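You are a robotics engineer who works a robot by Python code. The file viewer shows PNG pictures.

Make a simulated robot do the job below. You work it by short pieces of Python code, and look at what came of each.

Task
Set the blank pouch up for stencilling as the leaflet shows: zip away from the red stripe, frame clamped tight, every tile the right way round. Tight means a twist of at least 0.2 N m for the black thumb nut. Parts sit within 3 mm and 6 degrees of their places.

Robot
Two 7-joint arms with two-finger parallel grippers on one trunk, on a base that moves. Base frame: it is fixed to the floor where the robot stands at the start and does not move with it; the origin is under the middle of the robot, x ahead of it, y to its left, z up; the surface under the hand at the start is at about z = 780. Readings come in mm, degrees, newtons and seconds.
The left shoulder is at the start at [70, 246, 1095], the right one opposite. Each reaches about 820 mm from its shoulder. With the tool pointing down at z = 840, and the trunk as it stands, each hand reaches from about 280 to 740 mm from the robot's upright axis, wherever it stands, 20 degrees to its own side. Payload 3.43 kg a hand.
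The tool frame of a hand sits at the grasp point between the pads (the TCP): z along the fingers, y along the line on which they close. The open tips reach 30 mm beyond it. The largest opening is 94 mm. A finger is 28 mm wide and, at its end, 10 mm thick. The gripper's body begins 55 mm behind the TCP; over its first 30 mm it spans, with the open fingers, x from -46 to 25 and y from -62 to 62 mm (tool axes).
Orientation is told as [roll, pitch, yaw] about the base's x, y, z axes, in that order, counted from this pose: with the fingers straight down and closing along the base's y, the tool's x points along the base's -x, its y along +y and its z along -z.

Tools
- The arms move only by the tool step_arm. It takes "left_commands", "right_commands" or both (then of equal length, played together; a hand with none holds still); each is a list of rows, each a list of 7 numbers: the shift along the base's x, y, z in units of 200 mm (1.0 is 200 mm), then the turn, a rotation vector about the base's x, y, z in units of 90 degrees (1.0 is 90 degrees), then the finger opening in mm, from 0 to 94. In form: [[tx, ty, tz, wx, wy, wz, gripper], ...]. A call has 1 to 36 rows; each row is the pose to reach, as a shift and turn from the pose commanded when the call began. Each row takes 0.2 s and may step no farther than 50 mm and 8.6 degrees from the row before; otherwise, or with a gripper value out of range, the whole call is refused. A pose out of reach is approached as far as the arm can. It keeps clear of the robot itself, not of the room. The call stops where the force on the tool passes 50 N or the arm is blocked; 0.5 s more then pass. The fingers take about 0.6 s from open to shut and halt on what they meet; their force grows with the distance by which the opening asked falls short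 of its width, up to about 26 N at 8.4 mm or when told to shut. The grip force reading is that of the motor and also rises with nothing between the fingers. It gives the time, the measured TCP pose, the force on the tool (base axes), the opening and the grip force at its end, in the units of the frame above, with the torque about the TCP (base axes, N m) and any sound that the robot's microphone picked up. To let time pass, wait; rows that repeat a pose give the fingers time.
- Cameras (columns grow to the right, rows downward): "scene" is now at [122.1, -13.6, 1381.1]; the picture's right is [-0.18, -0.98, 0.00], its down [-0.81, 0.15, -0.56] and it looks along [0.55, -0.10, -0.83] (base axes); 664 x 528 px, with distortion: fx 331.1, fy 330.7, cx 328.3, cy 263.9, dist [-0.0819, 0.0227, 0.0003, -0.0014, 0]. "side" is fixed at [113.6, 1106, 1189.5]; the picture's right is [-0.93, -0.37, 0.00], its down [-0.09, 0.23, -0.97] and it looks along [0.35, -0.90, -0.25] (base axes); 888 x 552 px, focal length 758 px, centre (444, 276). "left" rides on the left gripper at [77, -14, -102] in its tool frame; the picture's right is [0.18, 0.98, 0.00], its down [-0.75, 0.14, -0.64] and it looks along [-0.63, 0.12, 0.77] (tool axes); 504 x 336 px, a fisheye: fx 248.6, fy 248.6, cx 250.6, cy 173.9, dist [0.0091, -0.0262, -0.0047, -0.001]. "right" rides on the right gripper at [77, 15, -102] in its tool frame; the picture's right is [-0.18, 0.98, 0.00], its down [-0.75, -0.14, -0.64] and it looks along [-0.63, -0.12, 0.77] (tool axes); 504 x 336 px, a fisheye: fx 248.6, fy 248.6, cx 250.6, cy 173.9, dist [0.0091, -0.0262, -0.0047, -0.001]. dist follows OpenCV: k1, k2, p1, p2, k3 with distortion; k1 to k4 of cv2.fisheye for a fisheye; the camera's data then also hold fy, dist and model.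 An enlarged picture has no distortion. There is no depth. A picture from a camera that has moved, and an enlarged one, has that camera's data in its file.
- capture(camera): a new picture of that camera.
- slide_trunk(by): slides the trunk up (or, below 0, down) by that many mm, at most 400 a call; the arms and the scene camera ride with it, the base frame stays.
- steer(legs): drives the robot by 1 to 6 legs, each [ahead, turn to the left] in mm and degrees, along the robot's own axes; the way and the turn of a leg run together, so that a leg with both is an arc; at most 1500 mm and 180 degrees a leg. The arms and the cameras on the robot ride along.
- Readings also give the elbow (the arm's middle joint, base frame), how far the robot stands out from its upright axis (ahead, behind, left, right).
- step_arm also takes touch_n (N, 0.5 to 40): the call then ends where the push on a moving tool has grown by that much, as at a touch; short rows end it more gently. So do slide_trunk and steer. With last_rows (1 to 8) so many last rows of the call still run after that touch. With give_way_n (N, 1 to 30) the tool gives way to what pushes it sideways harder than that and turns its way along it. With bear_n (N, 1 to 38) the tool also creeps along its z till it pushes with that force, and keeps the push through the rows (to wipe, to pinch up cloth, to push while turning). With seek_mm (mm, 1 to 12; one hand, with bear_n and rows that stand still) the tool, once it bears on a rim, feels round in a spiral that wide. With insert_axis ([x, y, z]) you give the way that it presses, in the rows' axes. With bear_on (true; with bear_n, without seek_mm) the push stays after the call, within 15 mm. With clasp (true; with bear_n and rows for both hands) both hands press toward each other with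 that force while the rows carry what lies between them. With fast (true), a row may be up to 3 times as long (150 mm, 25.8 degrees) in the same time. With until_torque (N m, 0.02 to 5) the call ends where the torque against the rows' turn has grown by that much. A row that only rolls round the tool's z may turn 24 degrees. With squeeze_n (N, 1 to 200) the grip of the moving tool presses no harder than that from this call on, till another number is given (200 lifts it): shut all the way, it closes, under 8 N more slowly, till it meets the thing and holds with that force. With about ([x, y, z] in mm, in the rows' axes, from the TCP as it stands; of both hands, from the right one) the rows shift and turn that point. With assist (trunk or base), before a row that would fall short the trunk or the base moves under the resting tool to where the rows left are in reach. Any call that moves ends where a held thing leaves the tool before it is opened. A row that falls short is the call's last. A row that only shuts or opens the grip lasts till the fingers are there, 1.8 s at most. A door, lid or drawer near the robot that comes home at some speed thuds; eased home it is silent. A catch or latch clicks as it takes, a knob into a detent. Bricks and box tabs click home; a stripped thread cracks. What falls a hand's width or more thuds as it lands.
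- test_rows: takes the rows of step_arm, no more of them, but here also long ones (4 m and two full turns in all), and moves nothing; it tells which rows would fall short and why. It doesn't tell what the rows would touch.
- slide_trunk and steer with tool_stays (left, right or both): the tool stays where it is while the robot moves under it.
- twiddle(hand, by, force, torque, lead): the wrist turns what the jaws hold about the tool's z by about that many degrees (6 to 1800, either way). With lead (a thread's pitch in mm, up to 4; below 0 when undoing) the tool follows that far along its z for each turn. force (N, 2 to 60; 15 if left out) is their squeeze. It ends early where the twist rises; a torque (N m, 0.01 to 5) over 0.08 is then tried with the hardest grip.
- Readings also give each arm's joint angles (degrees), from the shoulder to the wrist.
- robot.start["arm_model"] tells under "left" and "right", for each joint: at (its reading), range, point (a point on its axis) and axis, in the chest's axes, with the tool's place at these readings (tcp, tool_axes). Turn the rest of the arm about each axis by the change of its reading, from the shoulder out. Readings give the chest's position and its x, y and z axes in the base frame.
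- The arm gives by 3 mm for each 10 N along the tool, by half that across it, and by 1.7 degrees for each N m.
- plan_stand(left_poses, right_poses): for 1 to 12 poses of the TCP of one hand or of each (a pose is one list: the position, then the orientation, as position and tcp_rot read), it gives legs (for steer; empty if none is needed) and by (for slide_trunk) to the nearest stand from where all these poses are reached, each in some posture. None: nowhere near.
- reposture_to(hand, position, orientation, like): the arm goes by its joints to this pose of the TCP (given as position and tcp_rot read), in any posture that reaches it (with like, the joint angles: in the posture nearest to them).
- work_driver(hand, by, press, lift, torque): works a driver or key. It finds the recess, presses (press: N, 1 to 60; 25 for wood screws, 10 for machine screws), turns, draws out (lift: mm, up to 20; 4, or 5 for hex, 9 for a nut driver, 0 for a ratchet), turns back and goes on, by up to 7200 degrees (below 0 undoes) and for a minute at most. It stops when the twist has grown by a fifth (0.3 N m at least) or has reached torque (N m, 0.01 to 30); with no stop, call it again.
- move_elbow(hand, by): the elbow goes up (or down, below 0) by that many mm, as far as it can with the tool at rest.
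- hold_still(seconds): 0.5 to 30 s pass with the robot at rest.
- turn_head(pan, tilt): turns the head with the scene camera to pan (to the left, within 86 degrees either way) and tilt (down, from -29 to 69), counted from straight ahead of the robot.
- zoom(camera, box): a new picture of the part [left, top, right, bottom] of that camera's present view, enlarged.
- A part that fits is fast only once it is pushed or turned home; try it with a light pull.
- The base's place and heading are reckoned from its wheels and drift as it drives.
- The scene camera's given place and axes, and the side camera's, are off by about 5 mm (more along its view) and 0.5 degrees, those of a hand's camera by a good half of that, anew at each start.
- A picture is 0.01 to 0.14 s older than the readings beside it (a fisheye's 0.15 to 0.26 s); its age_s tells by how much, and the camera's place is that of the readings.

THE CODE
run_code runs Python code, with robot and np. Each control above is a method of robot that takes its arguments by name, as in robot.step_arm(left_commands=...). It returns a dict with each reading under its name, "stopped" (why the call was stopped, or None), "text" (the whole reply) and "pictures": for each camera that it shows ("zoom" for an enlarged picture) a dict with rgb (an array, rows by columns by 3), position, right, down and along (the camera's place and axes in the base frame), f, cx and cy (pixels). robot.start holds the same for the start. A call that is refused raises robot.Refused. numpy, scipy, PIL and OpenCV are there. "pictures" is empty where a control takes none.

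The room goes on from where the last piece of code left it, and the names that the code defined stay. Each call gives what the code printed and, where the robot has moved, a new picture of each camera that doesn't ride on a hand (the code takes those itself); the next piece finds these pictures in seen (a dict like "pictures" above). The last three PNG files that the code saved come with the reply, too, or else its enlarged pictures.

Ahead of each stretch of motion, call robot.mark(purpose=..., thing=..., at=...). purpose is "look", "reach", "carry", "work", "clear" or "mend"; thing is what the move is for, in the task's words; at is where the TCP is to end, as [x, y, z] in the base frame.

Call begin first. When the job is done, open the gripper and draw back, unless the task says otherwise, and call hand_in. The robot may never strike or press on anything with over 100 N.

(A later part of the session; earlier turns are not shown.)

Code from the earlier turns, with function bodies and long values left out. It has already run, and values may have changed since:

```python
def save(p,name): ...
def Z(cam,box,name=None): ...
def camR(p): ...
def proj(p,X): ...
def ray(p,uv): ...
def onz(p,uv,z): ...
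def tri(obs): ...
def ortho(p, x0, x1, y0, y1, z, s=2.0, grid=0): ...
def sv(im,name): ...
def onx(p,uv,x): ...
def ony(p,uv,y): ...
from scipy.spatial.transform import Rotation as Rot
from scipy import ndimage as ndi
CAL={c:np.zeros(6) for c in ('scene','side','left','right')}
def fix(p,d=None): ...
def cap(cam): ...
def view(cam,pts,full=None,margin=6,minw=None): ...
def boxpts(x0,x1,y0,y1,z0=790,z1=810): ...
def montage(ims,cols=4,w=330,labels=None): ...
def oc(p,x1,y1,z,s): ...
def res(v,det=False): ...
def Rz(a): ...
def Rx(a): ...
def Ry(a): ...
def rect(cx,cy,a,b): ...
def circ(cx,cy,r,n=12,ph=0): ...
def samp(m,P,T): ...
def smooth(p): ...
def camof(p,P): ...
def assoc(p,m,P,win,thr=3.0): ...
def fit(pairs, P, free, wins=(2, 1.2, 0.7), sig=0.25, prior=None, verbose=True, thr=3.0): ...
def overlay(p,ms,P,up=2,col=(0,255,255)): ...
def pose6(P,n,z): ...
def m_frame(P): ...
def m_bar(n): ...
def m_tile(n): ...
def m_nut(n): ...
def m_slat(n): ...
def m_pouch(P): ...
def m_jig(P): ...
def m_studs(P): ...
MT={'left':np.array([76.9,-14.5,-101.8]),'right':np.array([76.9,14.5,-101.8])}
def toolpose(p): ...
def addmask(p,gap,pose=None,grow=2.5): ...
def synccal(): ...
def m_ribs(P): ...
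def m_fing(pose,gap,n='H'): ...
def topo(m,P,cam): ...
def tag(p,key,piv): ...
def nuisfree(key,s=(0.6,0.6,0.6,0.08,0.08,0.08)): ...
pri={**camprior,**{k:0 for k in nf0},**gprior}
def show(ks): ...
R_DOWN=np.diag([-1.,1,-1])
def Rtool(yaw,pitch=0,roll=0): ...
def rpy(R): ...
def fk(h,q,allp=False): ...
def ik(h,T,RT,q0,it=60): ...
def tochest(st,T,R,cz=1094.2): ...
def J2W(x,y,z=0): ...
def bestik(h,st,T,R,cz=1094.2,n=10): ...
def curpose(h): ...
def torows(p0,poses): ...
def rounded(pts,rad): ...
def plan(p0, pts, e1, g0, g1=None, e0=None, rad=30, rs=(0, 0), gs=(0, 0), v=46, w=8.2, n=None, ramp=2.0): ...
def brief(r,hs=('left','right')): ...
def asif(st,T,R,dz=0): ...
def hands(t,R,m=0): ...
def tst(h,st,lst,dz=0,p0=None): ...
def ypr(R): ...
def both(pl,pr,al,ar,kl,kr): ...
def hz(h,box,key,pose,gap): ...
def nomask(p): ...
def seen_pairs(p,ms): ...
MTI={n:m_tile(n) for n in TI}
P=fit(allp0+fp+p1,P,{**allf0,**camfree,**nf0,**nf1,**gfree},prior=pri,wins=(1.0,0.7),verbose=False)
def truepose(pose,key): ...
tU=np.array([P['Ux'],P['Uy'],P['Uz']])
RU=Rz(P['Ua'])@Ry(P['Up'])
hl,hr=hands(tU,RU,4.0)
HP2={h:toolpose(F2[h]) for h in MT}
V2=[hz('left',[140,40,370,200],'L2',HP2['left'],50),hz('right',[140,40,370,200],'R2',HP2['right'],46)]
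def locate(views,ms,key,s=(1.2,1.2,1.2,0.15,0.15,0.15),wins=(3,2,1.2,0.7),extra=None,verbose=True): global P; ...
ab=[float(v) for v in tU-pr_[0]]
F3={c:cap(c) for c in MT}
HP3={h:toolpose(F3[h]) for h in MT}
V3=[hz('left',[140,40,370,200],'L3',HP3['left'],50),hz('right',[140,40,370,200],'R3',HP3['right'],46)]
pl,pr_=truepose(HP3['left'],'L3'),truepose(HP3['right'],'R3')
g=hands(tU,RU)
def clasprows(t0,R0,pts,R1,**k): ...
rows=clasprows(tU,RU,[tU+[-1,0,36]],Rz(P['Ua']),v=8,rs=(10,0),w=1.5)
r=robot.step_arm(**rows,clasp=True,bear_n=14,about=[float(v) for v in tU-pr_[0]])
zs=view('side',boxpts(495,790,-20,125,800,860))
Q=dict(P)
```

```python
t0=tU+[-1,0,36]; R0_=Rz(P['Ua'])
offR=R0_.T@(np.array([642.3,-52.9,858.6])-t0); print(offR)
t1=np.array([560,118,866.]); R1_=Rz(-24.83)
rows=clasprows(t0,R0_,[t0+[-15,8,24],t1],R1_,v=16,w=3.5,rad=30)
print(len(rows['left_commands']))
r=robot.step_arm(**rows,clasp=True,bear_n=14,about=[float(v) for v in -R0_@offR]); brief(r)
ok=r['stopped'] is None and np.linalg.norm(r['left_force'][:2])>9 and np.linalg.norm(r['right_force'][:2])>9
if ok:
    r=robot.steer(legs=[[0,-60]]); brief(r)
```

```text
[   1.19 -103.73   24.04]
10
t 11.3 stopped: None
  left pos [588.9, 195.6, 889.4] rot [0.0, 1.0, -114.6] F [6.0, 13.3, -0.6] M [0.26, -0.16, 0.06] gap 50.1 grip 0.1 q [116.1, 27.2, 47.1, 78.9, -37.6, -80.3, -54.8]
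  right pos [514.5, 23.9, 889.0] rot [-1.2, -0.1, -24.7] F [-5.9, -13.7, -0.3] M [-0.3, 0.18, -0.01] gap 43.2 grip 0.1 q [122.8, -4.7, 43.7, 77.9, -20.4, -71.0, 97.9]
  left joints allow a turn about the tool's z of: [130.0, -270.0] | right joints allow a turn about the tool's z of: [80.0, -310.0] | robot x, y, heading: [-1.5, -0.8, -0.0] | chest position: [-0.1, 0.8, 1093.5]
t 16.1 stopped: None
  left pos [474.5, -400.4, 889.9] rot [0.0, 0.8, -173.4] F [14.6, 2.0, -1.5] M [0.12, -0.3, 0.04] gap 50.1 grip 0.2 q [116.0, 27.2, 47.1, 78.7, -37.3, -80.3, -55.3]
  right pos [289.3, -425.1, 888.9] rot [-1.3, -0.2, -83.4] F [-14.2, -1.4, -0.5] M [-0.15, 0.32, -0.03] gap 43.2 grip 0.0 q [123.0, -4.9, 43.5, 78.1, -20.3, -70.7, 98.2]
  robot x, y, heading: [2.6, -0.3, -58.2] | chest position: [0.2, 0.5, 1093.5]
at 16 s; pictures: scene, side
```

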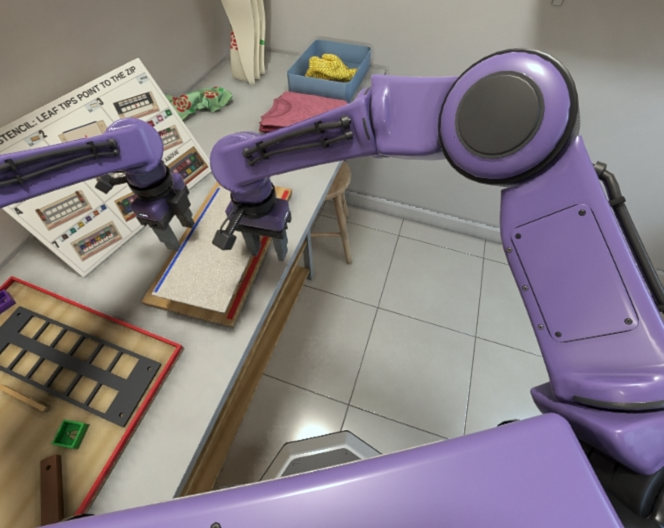

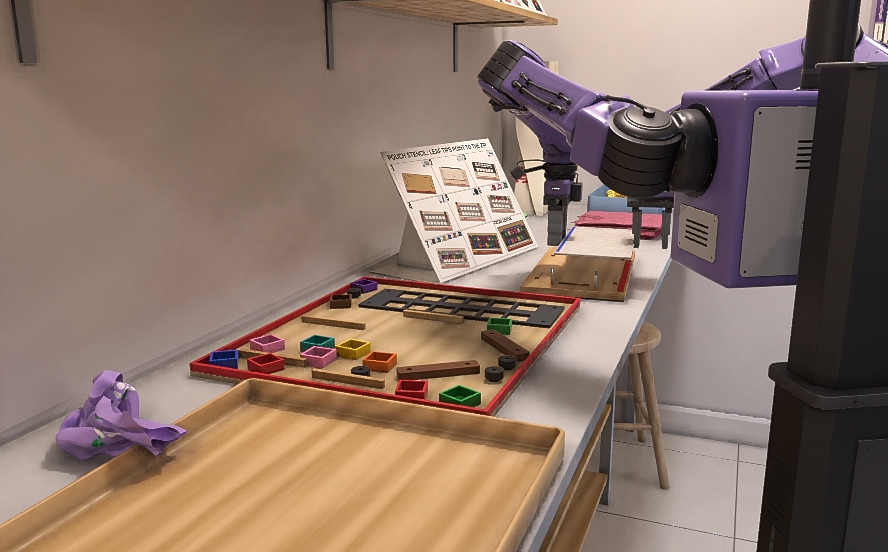

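```python
ODO='O1'; ODOPIV=np.array([0.,0,0])
for i in range(6): P['O1_%d'%i]=0.
def odo():
    d=np.array([P.get('%s_%d'%(ODO,i),0.) for i in range(6)]); Rm=Rot.from_rotvec(np.radians(d[3:])).as_matrix(); return Rm,ODOPIV+d[:3]-Rm@ODOPIV
def o2w(pose): Rm,t=odo(); return Rm@pose[0]+t,Rm@pose[1]
def w2o(pose): Rm,t=odo(); return Rm.T@(pose[0]-t),Rm.T@pose[1]
def wview(cam,pts,full,key=None,gap=None,pose=None,margin=6):
    pts=np.asarray(pts,float).reshape(-1,3)
    if cam!='side': Rm,t=odo(); pts=(pts-t)@Rm
    p=view(cam,pts,full,margin)
    if cam in MT:
        pose=pose or toolpose(full); addmask(p,gap,pose); tag(p,key,pose[0])
    elif key: tag(p,key,p['position'])
    if cam!='side': tag(p,ODO,ODOPIV)
    return p
def hz(h,box,key,pose,gap):
    p=Z(h,box); p['cam']=h; addmask(p,gap,pose); tag(p,key,pose[0]); tag(p,ODO,ODOPIV); return p
F4={c:cap(c) for c in CAL}; HP4={h:toolpose(F4[h]) for h in MT}
sv(np.hstack([F4['left']['rgb'],F4['right']['rgb']]),'a.png')
V4={'sf':wview('scene',boxpts(390,750,-185,-60),F4['scene'],'S4'),'sj':wview('scene',boxpts(310,510,-420,-280,797,866),F4['scene'],'S4'),'sg':wview('scene',boxpts(440,490,-50,60),F4['scene'],'S4'),
 'd':wview('side',boxpts(310,520,-600,-280,797,880),F4['side']),
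 'l1':hz('left',[40,30,240,230],'L4',HP4['left'],50),'l2':hz('left',[270,40,470,240],'L4',HP4['left'],50),'r1':hz('right',[180,0,380,200],'R4',HP4['right'],43),'r2':hz('right',[300,0,490,230],'R4',HP4['right'],43)}
Rb=Rz(-58.5); t=Rb@t1; P.update(Ux=t[0],Uy=t[1],Uz=t[2],Ua=-58.5-24.83,Up=0,Ur=0)
sv(montage([overlay(p,[m_pouch,m_jig,m_studs,m_frame,MTI['green2']],P) for p in V4.values()],3,500,list(V4)),'b.png')
```

```text
at 16 s; pictures: a.png, b.png
```

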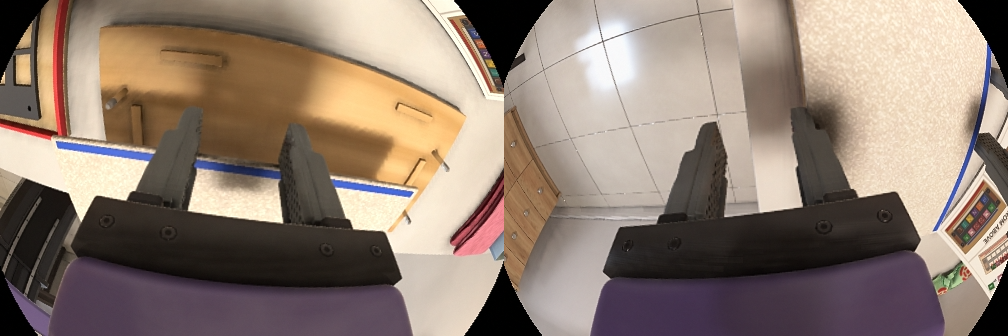

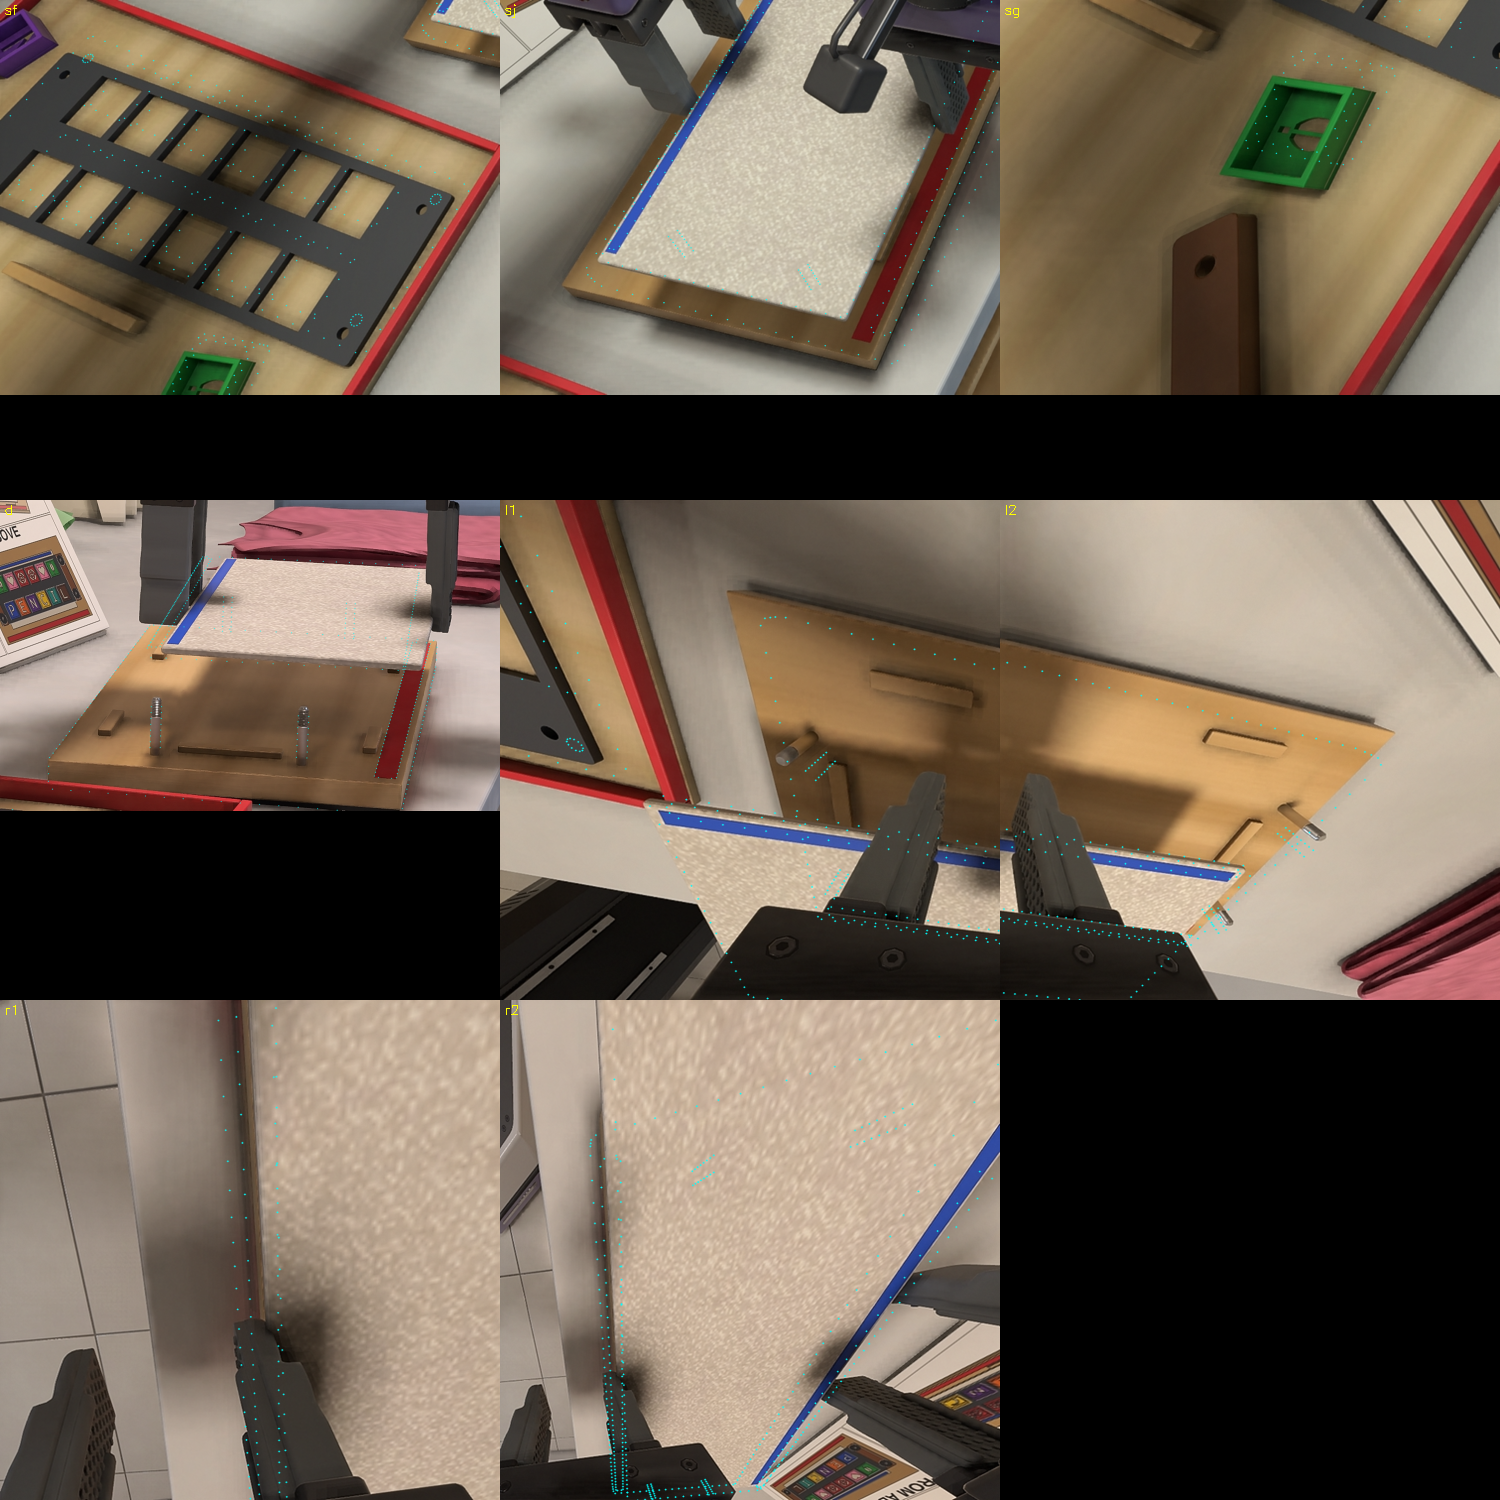

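```python
def gradim(p,sg):
    k=('g',sg)
    if k not in p:
        im=np.sqrt(p['rgb'].astype(np.float32)/255)*255
        p[k]=(ndi.gaussian_filter(im,(sg,sg,0),order=(0,1,0)),ndi.gaussian_filter(im,(sg,sg,0),order=(1,0,0)))
    return p[k]
def coarse(pairs,P,rng,sg=3):
    import itertools
    ks=list(rng); pre=[]
    for p,m in pairs:
        q=camof(p,P); T=topo(m,P,q['position']); X,D=samp(m,P,T); D=D/np.linalg.norm(D,axis=1)[:,None]; uv=proj(q,X); H,W=p['rgb'].shape[:2]
        ok=((X-q['position'])@q['along']>20)&(uv[:,0]>-60)&(uv[:,0]<W+60)&(uv[:,1]>-60)&(uv[:,1]<H+60)
        if ok.sum()<3: continue
        T,X,D,uv=T[ok],X[ok],D[ok],uv[ok]; tg=proj(q,X+D*.5)-uv; tg/=np.linalg.norm(tg,axis=1)[:,None]+1e-9; n=np.c_[-tg[:,1],tg[:,0]]
        Js=[]
        for k in ks:
            Q=dict(P); Q[k]=P[k]+0.1; Js.append((proj(camof(p,Q),samp(m,Q,T)[0])-uv)/0.1)
        pre.append((p,uv,n,np.array(Js)))
    G=np.array(list(itertools.product(*[rng[k] for k in ks]))); sc=np.zeros(len(G))
    for p,uv,n,Js in pre:
        gx,gy=gradim(p,sg); H,W=gx.shape[:2]
        for i0 in range(0,len(G),2000):
            U=(uv[None]+np.einsum('gk,knd->gnd',G[i0:i0+2000],Js)).round().astype(int); ok=(U[...,0]>=0)&(U[...,0]<W)&(U[...,1]>=0)&(U[...,1]<H); u=np.clip(U[...,0],0,W-1); v=np.clip(U[...,1],0,H-1)
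            if 'mask' in p: ok&=~p['mask'][v,u]
            sc[i0:i0+2000]+=(np.minimum(np.linalg.norm(gx[v,u]*n[None,:,0:1]+gy[v,u]*n[None,:,1:2],axis=2),25/sg)*ok).sum(1)
    Q=dict(P); b=G[sc.argmax()]
    for k,d in zip(ks,b): Q[k]=P[k]+d
    print('coarse',dict(zip(ks,b.round(2))),'peak/median %.2f'%(sc.max()/np.median(sc)))
    return Q
ar=np.arange
P=coarse([(V4['sf'],m_frame),(V4['sg'],MTI['green2']),(V4['sj'],m_jig)],P,{'O1_5':ar(-3,3.01,.2),'O1_0':ar(-9,9.1,1.5),'O1_1':ar(-9,9.1,1.5)})
pp=[(V4['sf'],m_frame),(V4['sg'],MTI['green2']),(V4['sg'],m_bar('B2')),(V4['sj'],m_jig)]+[(V4[k],m) for k in('l1','l2') for m in(m_jig,m_ribs,m_studs)]+[(V4['l1'],m_frame)]
nf={**nuisfree('S4',(1,1,1,.1,.1,.1)),**nuisfree('L4',(1,1,1,.1,.1,.1))}
for k in nf: P[k]=0.
of={'O1_0':6,'O1_1':6,'O1_5':2}
P=fit(pp,P,{**of,**nf},prior={k:0 for k in nf},wins=(3,2,1.2,0.7),verbose=2)
t,R=o2w((Rb@t1,Rz(-58.5-24.83))); P.update(Ux=t[0],Uy=t[1],Uz=t[2],Ua=ypr(R@R_DOWN)[0])
nr=nuisfree('R4',(1,1,1,.1,.1,.1))
for k in nr: P[k]=0.
upp=[(V4[k],m_pouch) for k in('sj','d','l1','l2','r1','r2')]
P=fit(upp,P,{**{k:3 for k in 'Ux Uy Uz Ua Up Ur'.split()},**nr},wins=(4,3,2,1.2,0.7),verbose=2)
sv(montage([overlay(p,[m_pouch,m_jig,m_studs,m_frame,MTI['green2']],P) for p in V4.values()],3,500,list(V4)),'b.png')
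```

```text
coarse {'O1_5': np.float64(-1.2), 'O1_0': np.float64(-1.5), 'O1_1': np.float64(-1.5)} peak/median 2.66
n 731 median|r| 0.09 inl 0.84
O1_0=-0.58(0.80)  O1_1=-0.38(0.88)  O1_5=-1.26(0.07)  S4_0=-0.17(0.75)  S4_1=0.12(0.79)  S4_2=0.13(0.55)  S4_3=-0.01(0.05)  S4_4=0.04(0.04)  S4_5=-0.03(0.07)  L4_0=0.19(0.75)  L4_1=-0.08(0.79)  L4_2=-0.38(0.12)  L4_3=-0.03(0.04)  L4_4=-0.02(0.09)  L4_5=0.03(0.07)
n 386 median|r| 0.07 inl 0.91
Ux=381.11(0.06)  Uy=-423.85(0.20)  Uz=864.99(0.11)  Ua=-84.54(0.03)  Up=0.46(0.04)  Ur=1.16(0.10)  R4_0=1.76(0.22)  R4_1=0.20(0.99)  R4_2=1.28(0.35)  R4_3=0.00(0.09)  R4_4=-0.04(0.10)  R4_5=0.00(0.09)
at 16 s; pictures: b.png
```

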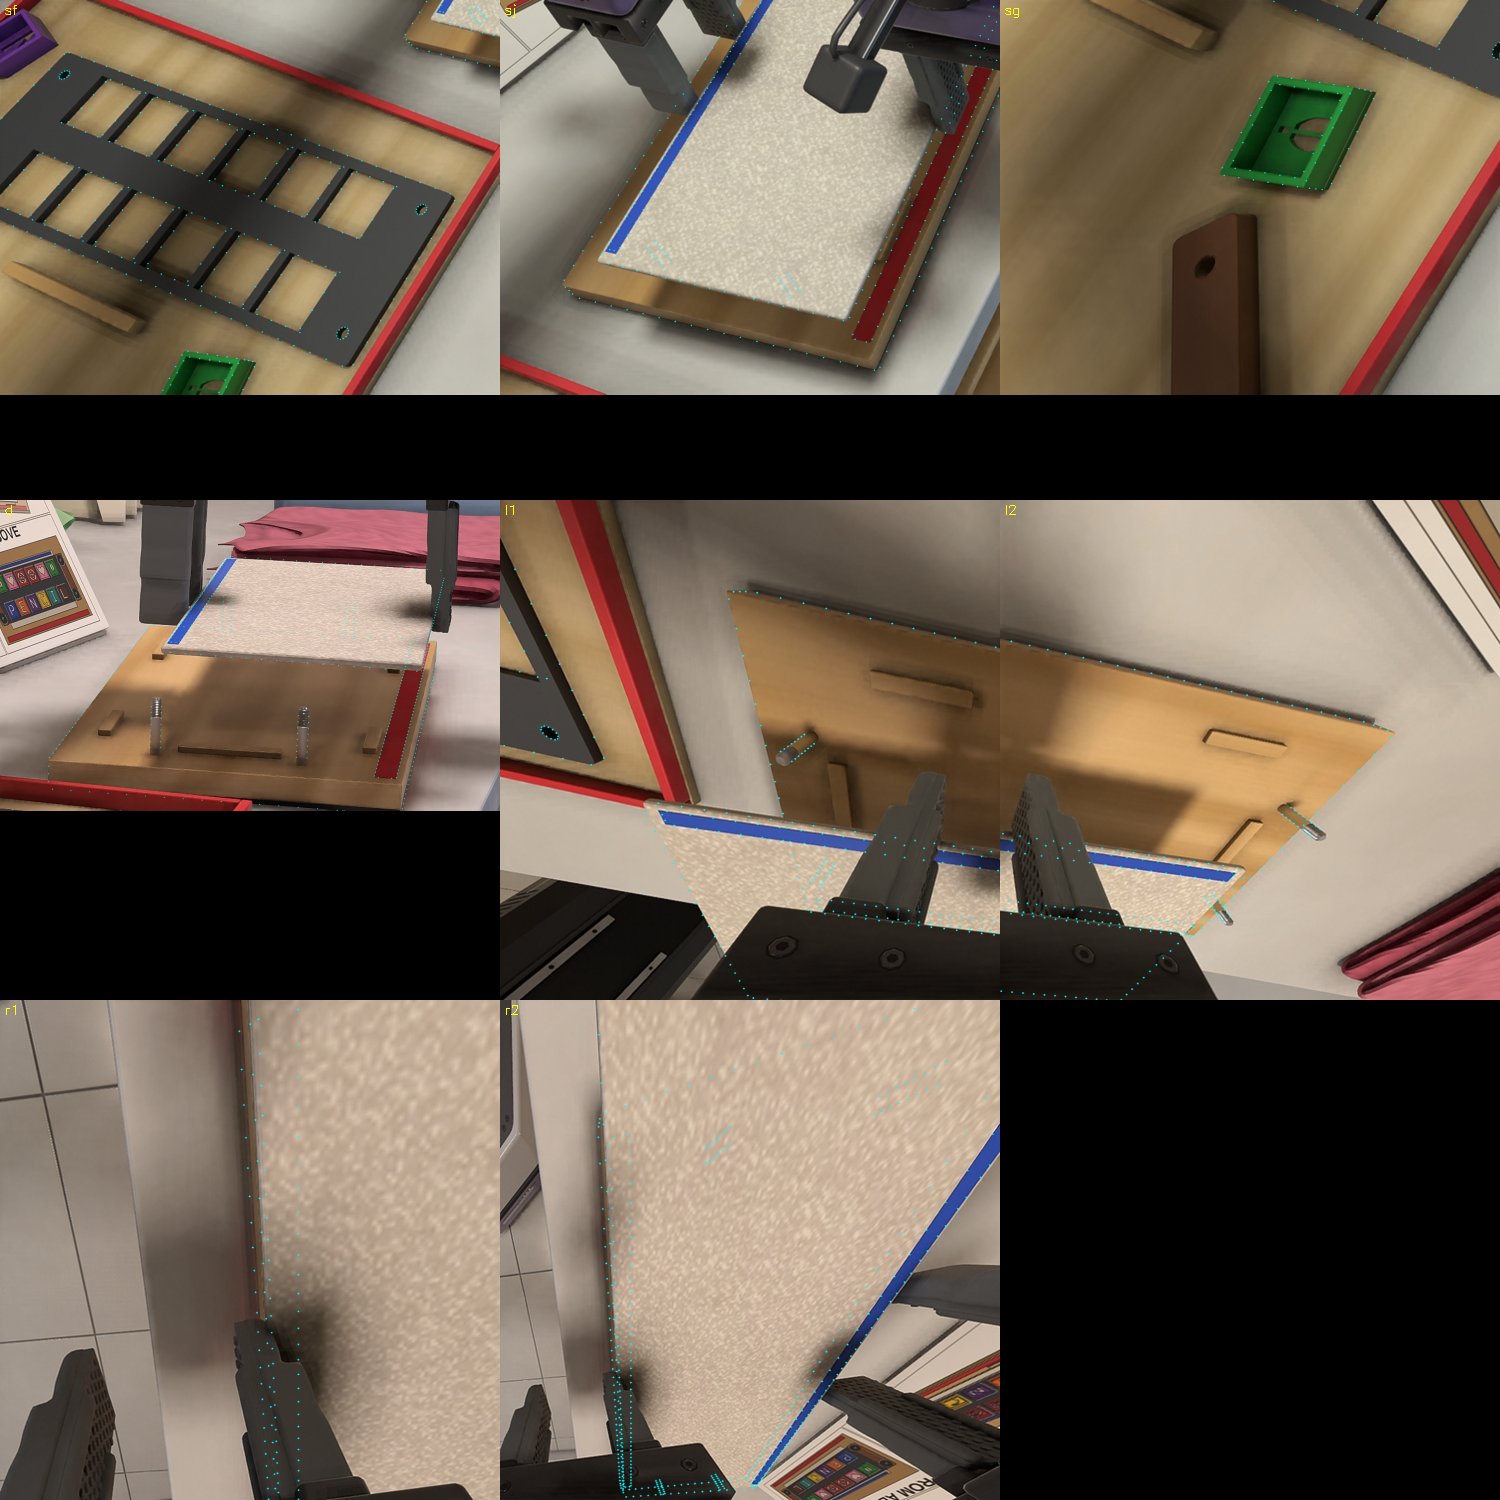

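```python
def pouchpose(): R,t=pose6(P,'U',0); return t,R
def pouchmove(pts,R1,key,hp,touch=None,**k):
    t,R=w2o(pouchpose()); pts=[w2o((p,R1))[0] for p in pts]; R1=w2o((pts[-1],R1))[1]
    prr=truepose(hp,key); rows=clasprows(t,R,pts,R1,**k); print(len(rows['left_commands']),'rows',pts[-1]-t)
    kw=dict(touch_n=touch) if touch else {}
    return robot.step_arm(**rows,clasp=True,bear_n=14,about=[float(v) for v in t-prr[0]],**kw)
Rn=Rz(P['Ja']-90)@Rx(P['Ur'])
r=pouchmove([J2W(0,0,58),J2W(0,0,16)],Rn,'R4',HP4['right'],v=14,rad=22,rs=(0,30)); brief(r)
F5={c:cap(c) for c in CAL}; HP5={h:toolpose(F5[h]) for h in MT}
t=J2W(0,0,16); P.update(Ux=t[0],Uy=t[1],Uz=t[2],Ua=P['Ja']-90,Up=0)
V5={'sj':wview('scene',boxpts(310,510,-420,-280,797,830),F5['scene'],'S5'),'d':wview('side',boxpts(310,520,-600,-280,797,850),F5['side']),
 'l1':hz('left',[30,30,230,230],'L5',HP5['left'],50),'l2':hz('left',[280,50,480,250],'L5',HP5['left'],50),'r1':hz('right',[180,0,380,200],'R5',HP5['right'],43),'r2':hz('right',[300,0,490,230],'R5',HP5['right'],43)}
nf={**nuisfree('S5',(1,1,1,.1,.1,.1)),**nuisfree('L5',(1,1,1,.1,.1,.1)),**nuisfree('R5',(1,1,1,.1,.1,.1))}
for k in nf: P[k]=0.
pp=[(p,m) for p in V5.values() for m in(m_jig,m_ribs,m_studs,m_pouch)]
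P=fit(pp,P,{**{k:2 for k in 'Ux Uy Uz Ua Up Ur'.split()},**nf},wins=(3,2,1.2,0.7),verbose=2)
def inJ(X): return Rz(P['Ja']).T@(np.asarray(X,float)-[P['Jx'],P['Jy'],P['Jz']])
print('pouch in jig',inJ(pouchpose()[0]),P['Ua']-P['Ja']+90,'hands',inJ(o2w(truepose(HP5['left'],'L5'))[0]),inJ(o2w(truepose(HP5['right'],'R5'))[0]))
sv(montage([overlay(p,[m_pouch,m_jig,m_studs,m_ribs],P) for p in V5.values()],3,500,list(V5)),'b.png')
```

```text
9 rows [ 42.18 -47.58 -52.38]
t 18.4 stopped: None
  left pos [517.1, -444.8, 838.1] rot [0.2, 0.7, -173.3] F [13.7, 1.6, 0.3] M [-0.08, -0.28, 0.07] gap 50.1 grip 0.5 q [102.1, 17.8, 48.4, 53.1, -33.7, -81.2, -67.0]
  right pos [331.6, -472.8, 836.0] rot [-1.0, -0.2, -83.3] F [-12.9, -2.0, -0.8] M [0.05, 0.35, 0.03] gap 43.7 grip 0.1 q [107.4, -12.3, 39.8, 53.2, -18.2, -75.9, 91.1]
  left joints allow a turn about the tool's z of: [110.0, -270.0] | right joints allow a turn about the tool's z of: [90.0, -280.0] | robot x, y, heading: [2.6, -0.3, -58.2] | chest position: [-0.1, 0.4, 1093.5]
n 1297 median|r| 0.08 inl 0.88
Ux=422.55(0.07)  Uy=-471.01(0.23)  Uz=813.05(0.13)  Ua=-84.56(0.04)  Up=0.29(0.04)  Ur=0.95(0.10)  S5_0=-0.51(0.54)  S5_1=0.05(0.73)  S5_2=0.16(0.72)  S5_3=0.02(0.06)  S5_4=0.01(0.06)  S5_5=-0.04(0.05)  L5_0=-0.05(0.12)  L5_1=-0.08(0.24)  L5_2=-0.78(0.15)  L5_3=-0.07(0.06)  L5_4=0.01(0.09)  L5_5=-0.09(0.05)  R5_0=0.76(0.10)  R5_1=0.61(0.29)  R5_2=0.49(0.27)  R5_3=-0.00(0.08)  R5_4=-0.03(0.09)  R5_5=0.03(0.05)
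pouch in jig [ 0.44  1.31 16.44] 0.26800827374549385 hands [86.43  6.59 40.12] [-101.05    1.73   39.5 ]
at 18 s; pictures: scene, side, b.png
```

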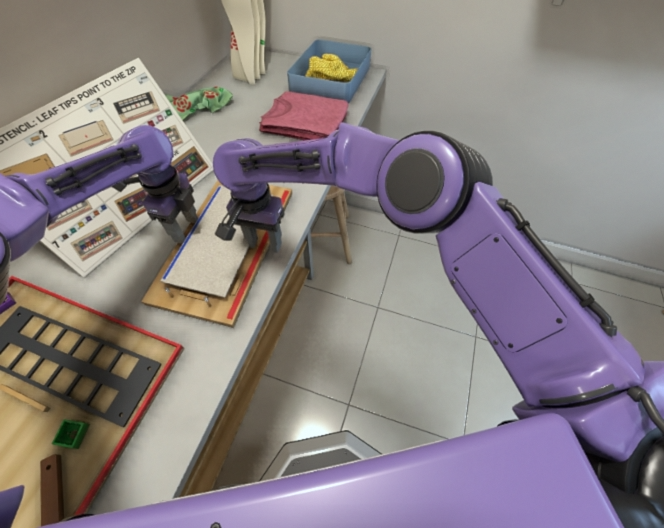

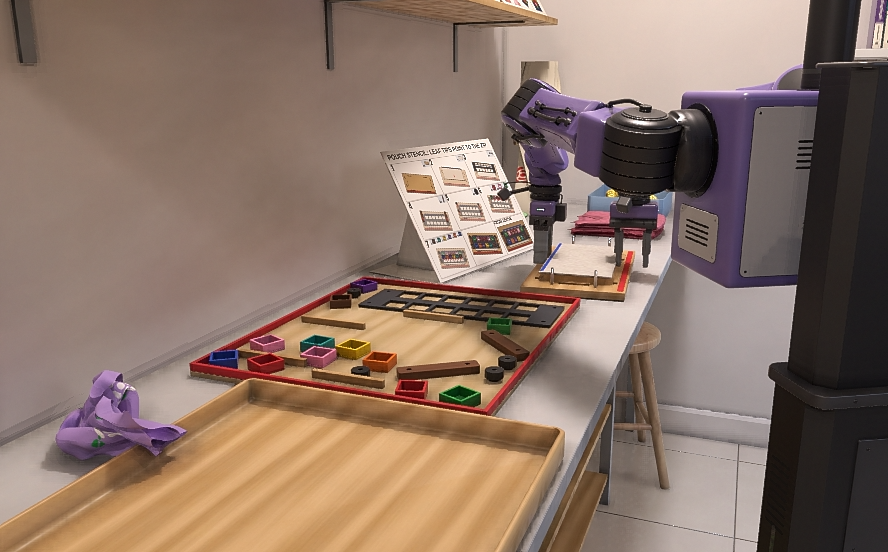

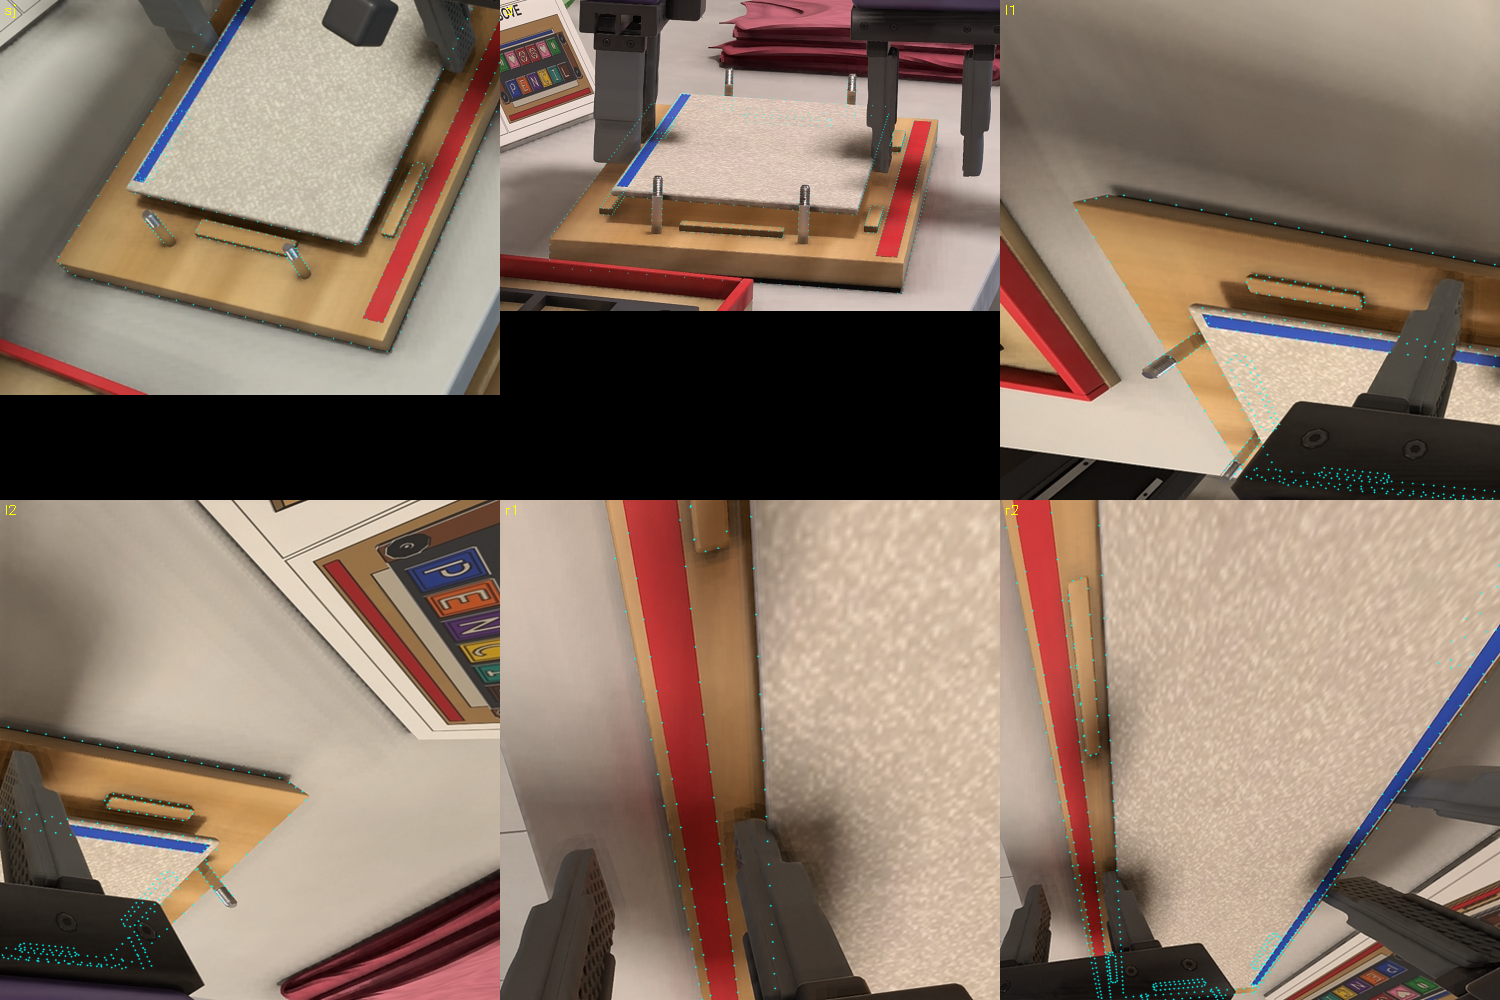

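```python
Rn=Rz(P['Ja']-90)@Rx(P['Ur'])
r=pouchmove([J2W(0,0,13),J2W(0,0,7.4)],Rn,'R5',HP5['right'],v=3,rad=2,rs=(0,4),ramp=1); brief(r)
Rm,_=odo(); ex=Rm.T@Rz(P['Ja'])@np.array([1.,0,0])
robot.mark(purpose='clear',thing='blank pouch',at=[float(v) for v in w2o((J2W(92,5,31),R_DOWN))[0]])
fr=[0.22,0.44,0.62,0.8,1.0]
r=robot.step_arm(left_commands=[list(map(float,ex*7*f/200))+[0,0,0,50] for f in fr],right_commands=[list(map(float,-ex*9.5*f/200))+[0,0,0,46] for f in fr]); brief(r)
F6={c:cap(c) for c in CAL}; HP6={h:toolpose(F6[h]) for h in MT}
t=J2W(0,0,2.5); P.update(Ux=t[0],Uy=t[1],Uz=t[2],Ua=P['Ja']-90,Up=0,Ur=0)
V6={'sj':wview('scene',boxpts(310,510,-420,-280,797,830),F6['scene'],'S6'),'d':wview('side',boxpts(310,520,-600,-280,797,850),F6['side']),
 'l1':hz('left',[30,30,230,230],'L6',HP6['left'],50),'l2':hz('left',[280,50,480,250],'L6',HP6['left'],50),'r1':hz('right',[180,0,380,200],'R6',HP6['right'],46)}
nf={**nuisfree('S6',(1,1,1,.1,.1,.1)),**nuisfree('L6',(1,1,1,.1,.1,.1)),**nuisfree('R6',(1,1,1,.1,.1,.1))}
for k in nf: P[k]=0.
pp=[(p,m) for p in V6.values() for m in(m_jig,m_ribs,m_studs,m_pouch)]
P=fit(pp,P,{**{k:2 for k in 'Ux Uy Uz Ua Up Ur'.split()},**nf},wins=(3,2,1.2,0.7),verbose=1)
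print('pouch in jig',inJ(pouchpose()[0]),P['Ua']-P['Ja']+90,'hands',inJ(o2w(truepose(HP6['left'],'L6'))[0]),inJ(o2w(truepose(HP6['right'],'R6'))[0]))
sv(montage([overlay(p,[m_pouch],P) for p in V6.values()],3,500,list(V6)),'b.png')
```

```text
5 rows [-0.29 -1.35 -9.04]
t 19.6 stopped: None
  left pos [517.5, -448.3, 829.3] rot [0.6, 0.7, -173.8] F [15.0, 0.8, -0.3] M [0.04, -0.3, 0.14] gap 50.1 grip 0.2 q [101.0, 17.4, 48.3, 52.2, -34.2, -79.9, -68.3]
  right pos [332.2, -472.9, 828.7] rot [-0.8, -0.7, -83.7] F [-15.5, -1.5, 0.9] M [-0.01, 0.33, 0.03] gap 43.5 grip 0.1 q [106.7, -12.7, 39.0, 53.0, -18.8, -74.5, 91.1]
  left joints allow a turn about the tool's z of: [110.0, -270.0] | right joints allow a turn about the tool's z of: [90.0, -280.0] | robot x, y, heading: [2.6, -0.3, -58.2] | chest position: [-0.1, 0.4, 1093.5]
t 21.1 stopped: None
  left pos [518.8, -448.9, 827.7] rot [0.7, 0.0, -174.2] F [0.0, 0.4, -0.2] M [0.01, 0.01, -0.02] gap 50.0 grip 0.0 q [100.6, 17.6, 48.6, 51.8, -33.6, -80.0, -69.1]
  right pos [325.5, -472.5, 830.0] rot [0.1, -0.7, -83.9] F [-0.1, 0.5, 0.2] M [0.04, 0.05, 0.01] gap 46.1 grip 0.1 q [108.4, -11.1, 38.9, 56.9, -19.6, -71.6, 90.7]
  left joints allow a turn about the tool's z of: [110.0, -270.0] | right joints allow a turn about the tool's z of: [90.0, -280.0] | robot x, y, heading: [2.6, -0.3, -58.2] | chest position: [-0.1, 0.4, 1093.5]
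n 1109 median|r| 0.08 inl 0.84
Ux=422.11(0.08)  Uy=-473.36(0.20)  Uz=798.90(0.14)  Ua=-85.19(0.04)  Up=0.12(0.04)  Ur=-0.36(0.12)
pouch in jig [-0.21 -1.    2.29] -0.3650483850351236 hands [87.62  4.01 30.71] [-105.53    1.14   32.1 ]
at 21 s; pictures: scene, side, b.png
```

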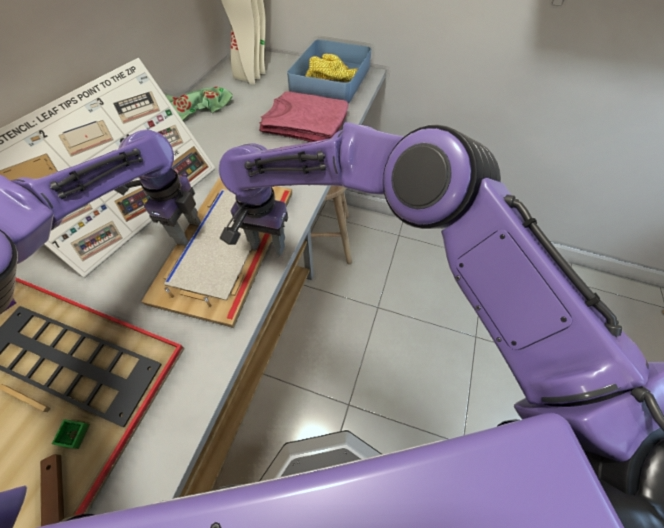

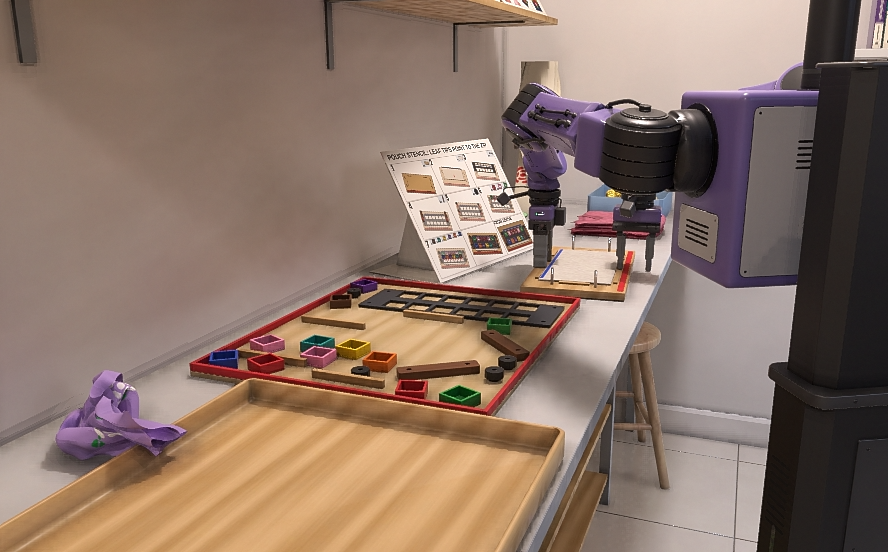

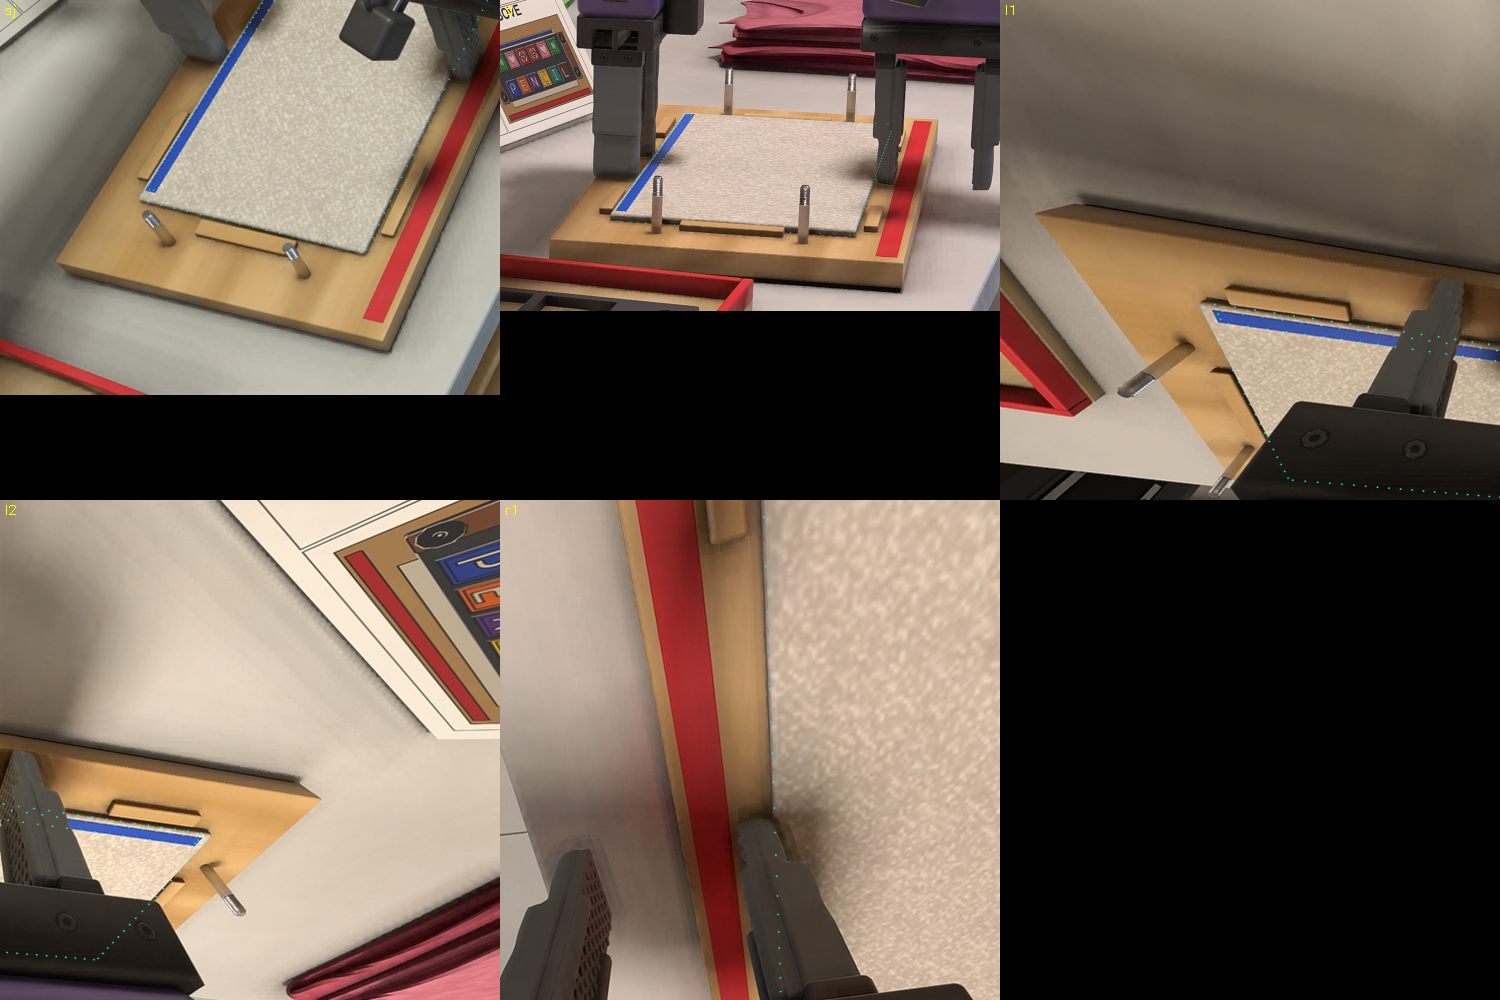

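```python
BASE=np.array([2.6,-0.3,-58.2])
def r2o(T,R): return Rz(BASE[2])@np.asarray(T,float)+[BASE[0],BASE[1],0],Rz(BASE[2])@R
def arcpts(a,b,sh,rmin=350,n=4):
    a=np.asarray(a,float); b=np.asarray(b,float); out=[]
    pa,pb=(a-sh)[:2],(b-sh)[:2]; ta=np.arctan2(pa[1],pa[0]); tb=np.arctan2(pb[1],pb[0]); tb=ta+(tb-ta+np.pi)%(2*np.pi)-np.pi
    for f in np.arange(1,n+1)/(n+1):
        t=ta+(tb-ta)*f; u=np.array([np.cos(t),np.sin(t)]); d=pb-pa; den=u[0]*d[1]-u[1]*d[0]
        rl=(pa[0]*d[1]-pa[1]*d[0])/den if abs(den)>1e-6 else np.linalg.norm(pa+d*f)
        rp=np.linalg.norm(pa)*(1-f)+np.linalg.norm(pb)*f; rr=max(rl,min(rmin,rp+70*np.sin(np.pi*f)))
        out.append(np.r_[sh[:2]+u*rr,a[2]+(b[2]-a[2])*f])
    return out
PARK=(np.array([290,-500,930.]),Rtool(0))
def tst(st,lst,dz=0,h='left',pre=True):
    sh=np.array([70,246.3 if h=='left' else -246.3,0]); p0=HP6[h]; o='right' if h=='left' else 'left'
    T=Rz(BASE[2]).T@(p0[0]-[BASE[0],BASE[1],0]); yaw=ypr(p0[1])[0]-BASE[2]; yaw=(yaw+180)%360-180
    T=T+[-60,0,80]; poses=[(*r2o(T,Rtool(yaw)),40)]; lab=['up']
    for W,y in lst:
        t,_=asif(st,W,R_DOWN,dz); yr=y-st[2]; hi=np.r_[t[:2],t[2]+40]; pts=arcpts(T,hi,sh,n=3)+[hi]
        for i,p in enumerate(pts): poses.append((*r2o(p,Rtool(yaw+(yr-yaw)*(i+1)/len(pts))),40)); lab.append('way')
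        poses.append((*r2o(t,Rtool(yr)),40)); lab.append('at'); T=hi; yaw=yr
    pk=(*r2o(PARK[0]*[1,1 if o=='right' else -1,1],PARK[1]),40)
    s=robot.test_rows(**{h+'_commands':torows(p0,poses),o+'_commands':torows(HP6[o],[pk]*len(poses))})['text']
    return s.replace('with assist the robot looks for a place from which the rows are in reach','').replace('(1 is at the shoulder)','')
jobsB={'frame':[([572,-122,818],0),(J2W(0,0,37),-85)],'bar1':[([490,185,818],35),(J2W(0,163,45),5)],'bar2':[([435,52,818],-44),(J2W(0,-163,45),5)],
      'n1':[([410,176,820],0),(J2W(-42,163,55),-20)],'n2':[([406,129,820],0),(J2W(42,163,55),-20)],'n3':[([583,241,820],90),(J2W(-42,-163,55),-20)],'n4':[([786,-117,820],-90),(J2W(42,-163,55),-20)],'g2':[([468,-28,824],102),(J2W(31,115,43),-85)]}
for st,dz in [((65,-322,-20),70),((45,-280,-32),70)]:
    print('B',st,dz,(Rz(st[2])@[70,246.3,0])[:2]+st[:2])
    for nm,l in jobsB.items(): print('  ',nm,tst(st,l,dz))
jobsC={'green1':[([426,270,824],-22),(J2W(31,115,43),-85)],'blue':[([782,252,824],-55),(J2W(-31,97,43),5)],'pink1':[([774,185,824],66),(J2W(31,69,43),-85)],'red2':[([492,271,824],-74),(J2W(31,-23,43),-85)],'brown':[([784,-62,824],-63),(J2W(-31,-115,43),-85)],'s6':[(J2W(31,-115,43),-85)],'yellow':[([640,157,824],-187),(J2W(-31,-23,43),-85)],'g2':[([468,-28,824],102),(J2W(31,115,43),-85)]}
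for st,dz in [((108,-219,-25),50),((80,-180,-36),50)]:
    print('C',st,dz,(Rz(st[2])@[70,246.3,0])[:2]+st[:2])
    for nm,l in jobsC.items(): print('  ',nm,tst(st,l,dz))
```

```text
B (65, -322, -20) 70 [ 215.02 -114.5 ]
   frame every row is in reach
   bar1 every row is in reach
   bar2 every row is in reach
   n1 every row is in reach
   n2 every row is in reach
   n3 left hand would fall short: row 5, 6, 7, 8 (row 5: joint 1, 7 at its end ; short by 34.0 mm and 62.0 degrees; another posture of the arm reaches the last pose; )
   n4 every row is in reach
   g2 left hand would fall short: row 5, 6, 7, 8, 9, 10, 11 (row 5: joint 2, 7 at its end ; short by 2.0 mm and 3.0 degrees; another posture of the arm reaches the last pose; )
B (45, -280, -32) 70 [ 234.88 -108.22]
   frame every row is in reach
   bar1 left hand would fall short: row 5, 6, 7 (row 5: joint 2, 7 at its end ; short by 50.0 mm and 106.0 degrees; another posture of the arm reaches the last pose; )
   bar2 every row is in reach
   n1 every row is in reach
   n2 every row is in reach
   n3 left hand would fall short: row 5, 6, 7, 8, 9, 10, 11 (row 5: joint 1, 2, 7 at its end ; short by 35.0 mm and 57.0 degrees; another posture of the arm reaches the last pose; )
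   n4 every row is in reach
   g2 left hand would fall short: row 4, 5, 6, 7, 8 (row 4: joint 1, 6, 7 at its end ; short by 12.0 mm and 39.0 degrees; another posture of the arm reaches the last pose; )
C (108, -219, -25) 50 [275.53 -25.36]
   green1 every row is in reach
   blue every row is in reach
   pink1 left hand would fall short: row 5, 6, 7 (row 5: joint 7 at its end ; short by 34.0 mm and 81.0 degrees; another posture of the arm reaches the last pose; )
   red2 every row is in reach
   brown left hand would fall short: row 11 (row 11: the arm would meet the robot's body; short by 10.0 mm and 0.0 degrees; the last pose is in reach with the trunk moved by -50.0 mm; )
   s6 every row is in reach
   yellow every row is in reach
   g2 left hand would fall short: row 4, 5, 6, 7, 8, 9, 10, 11 (row 4: joint 7 at its end ; short by 9.0 mm and 51.0 degrees; another posture of the arm reaches the last pose; )
C (80, -180, -36) 50 [281.4  -21.88]
   green1 every row is in reach
   blue every row is in reach
   pink1 left hand would fall short: row 5, 6, 7, 8 (row 5: joint 1, 7 at its end ; short by 34.0 mm and 67.0 degrees; another posture of the arm reaches the last pose; )
   red2 every row is in reach
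   brown every row is in reach
   s6 every row is in reach
   yellow every row is in reach
   g2 left hand would fall short: row 4, 5, 6, 7, 8, 9, 10, 11 (row 4: joint 1, 7 at its end ; short by 5.0 mm and 28.0 degrees; another posture of the arm reaches the last pose; )
at 21 s; pictures: scene, side
```

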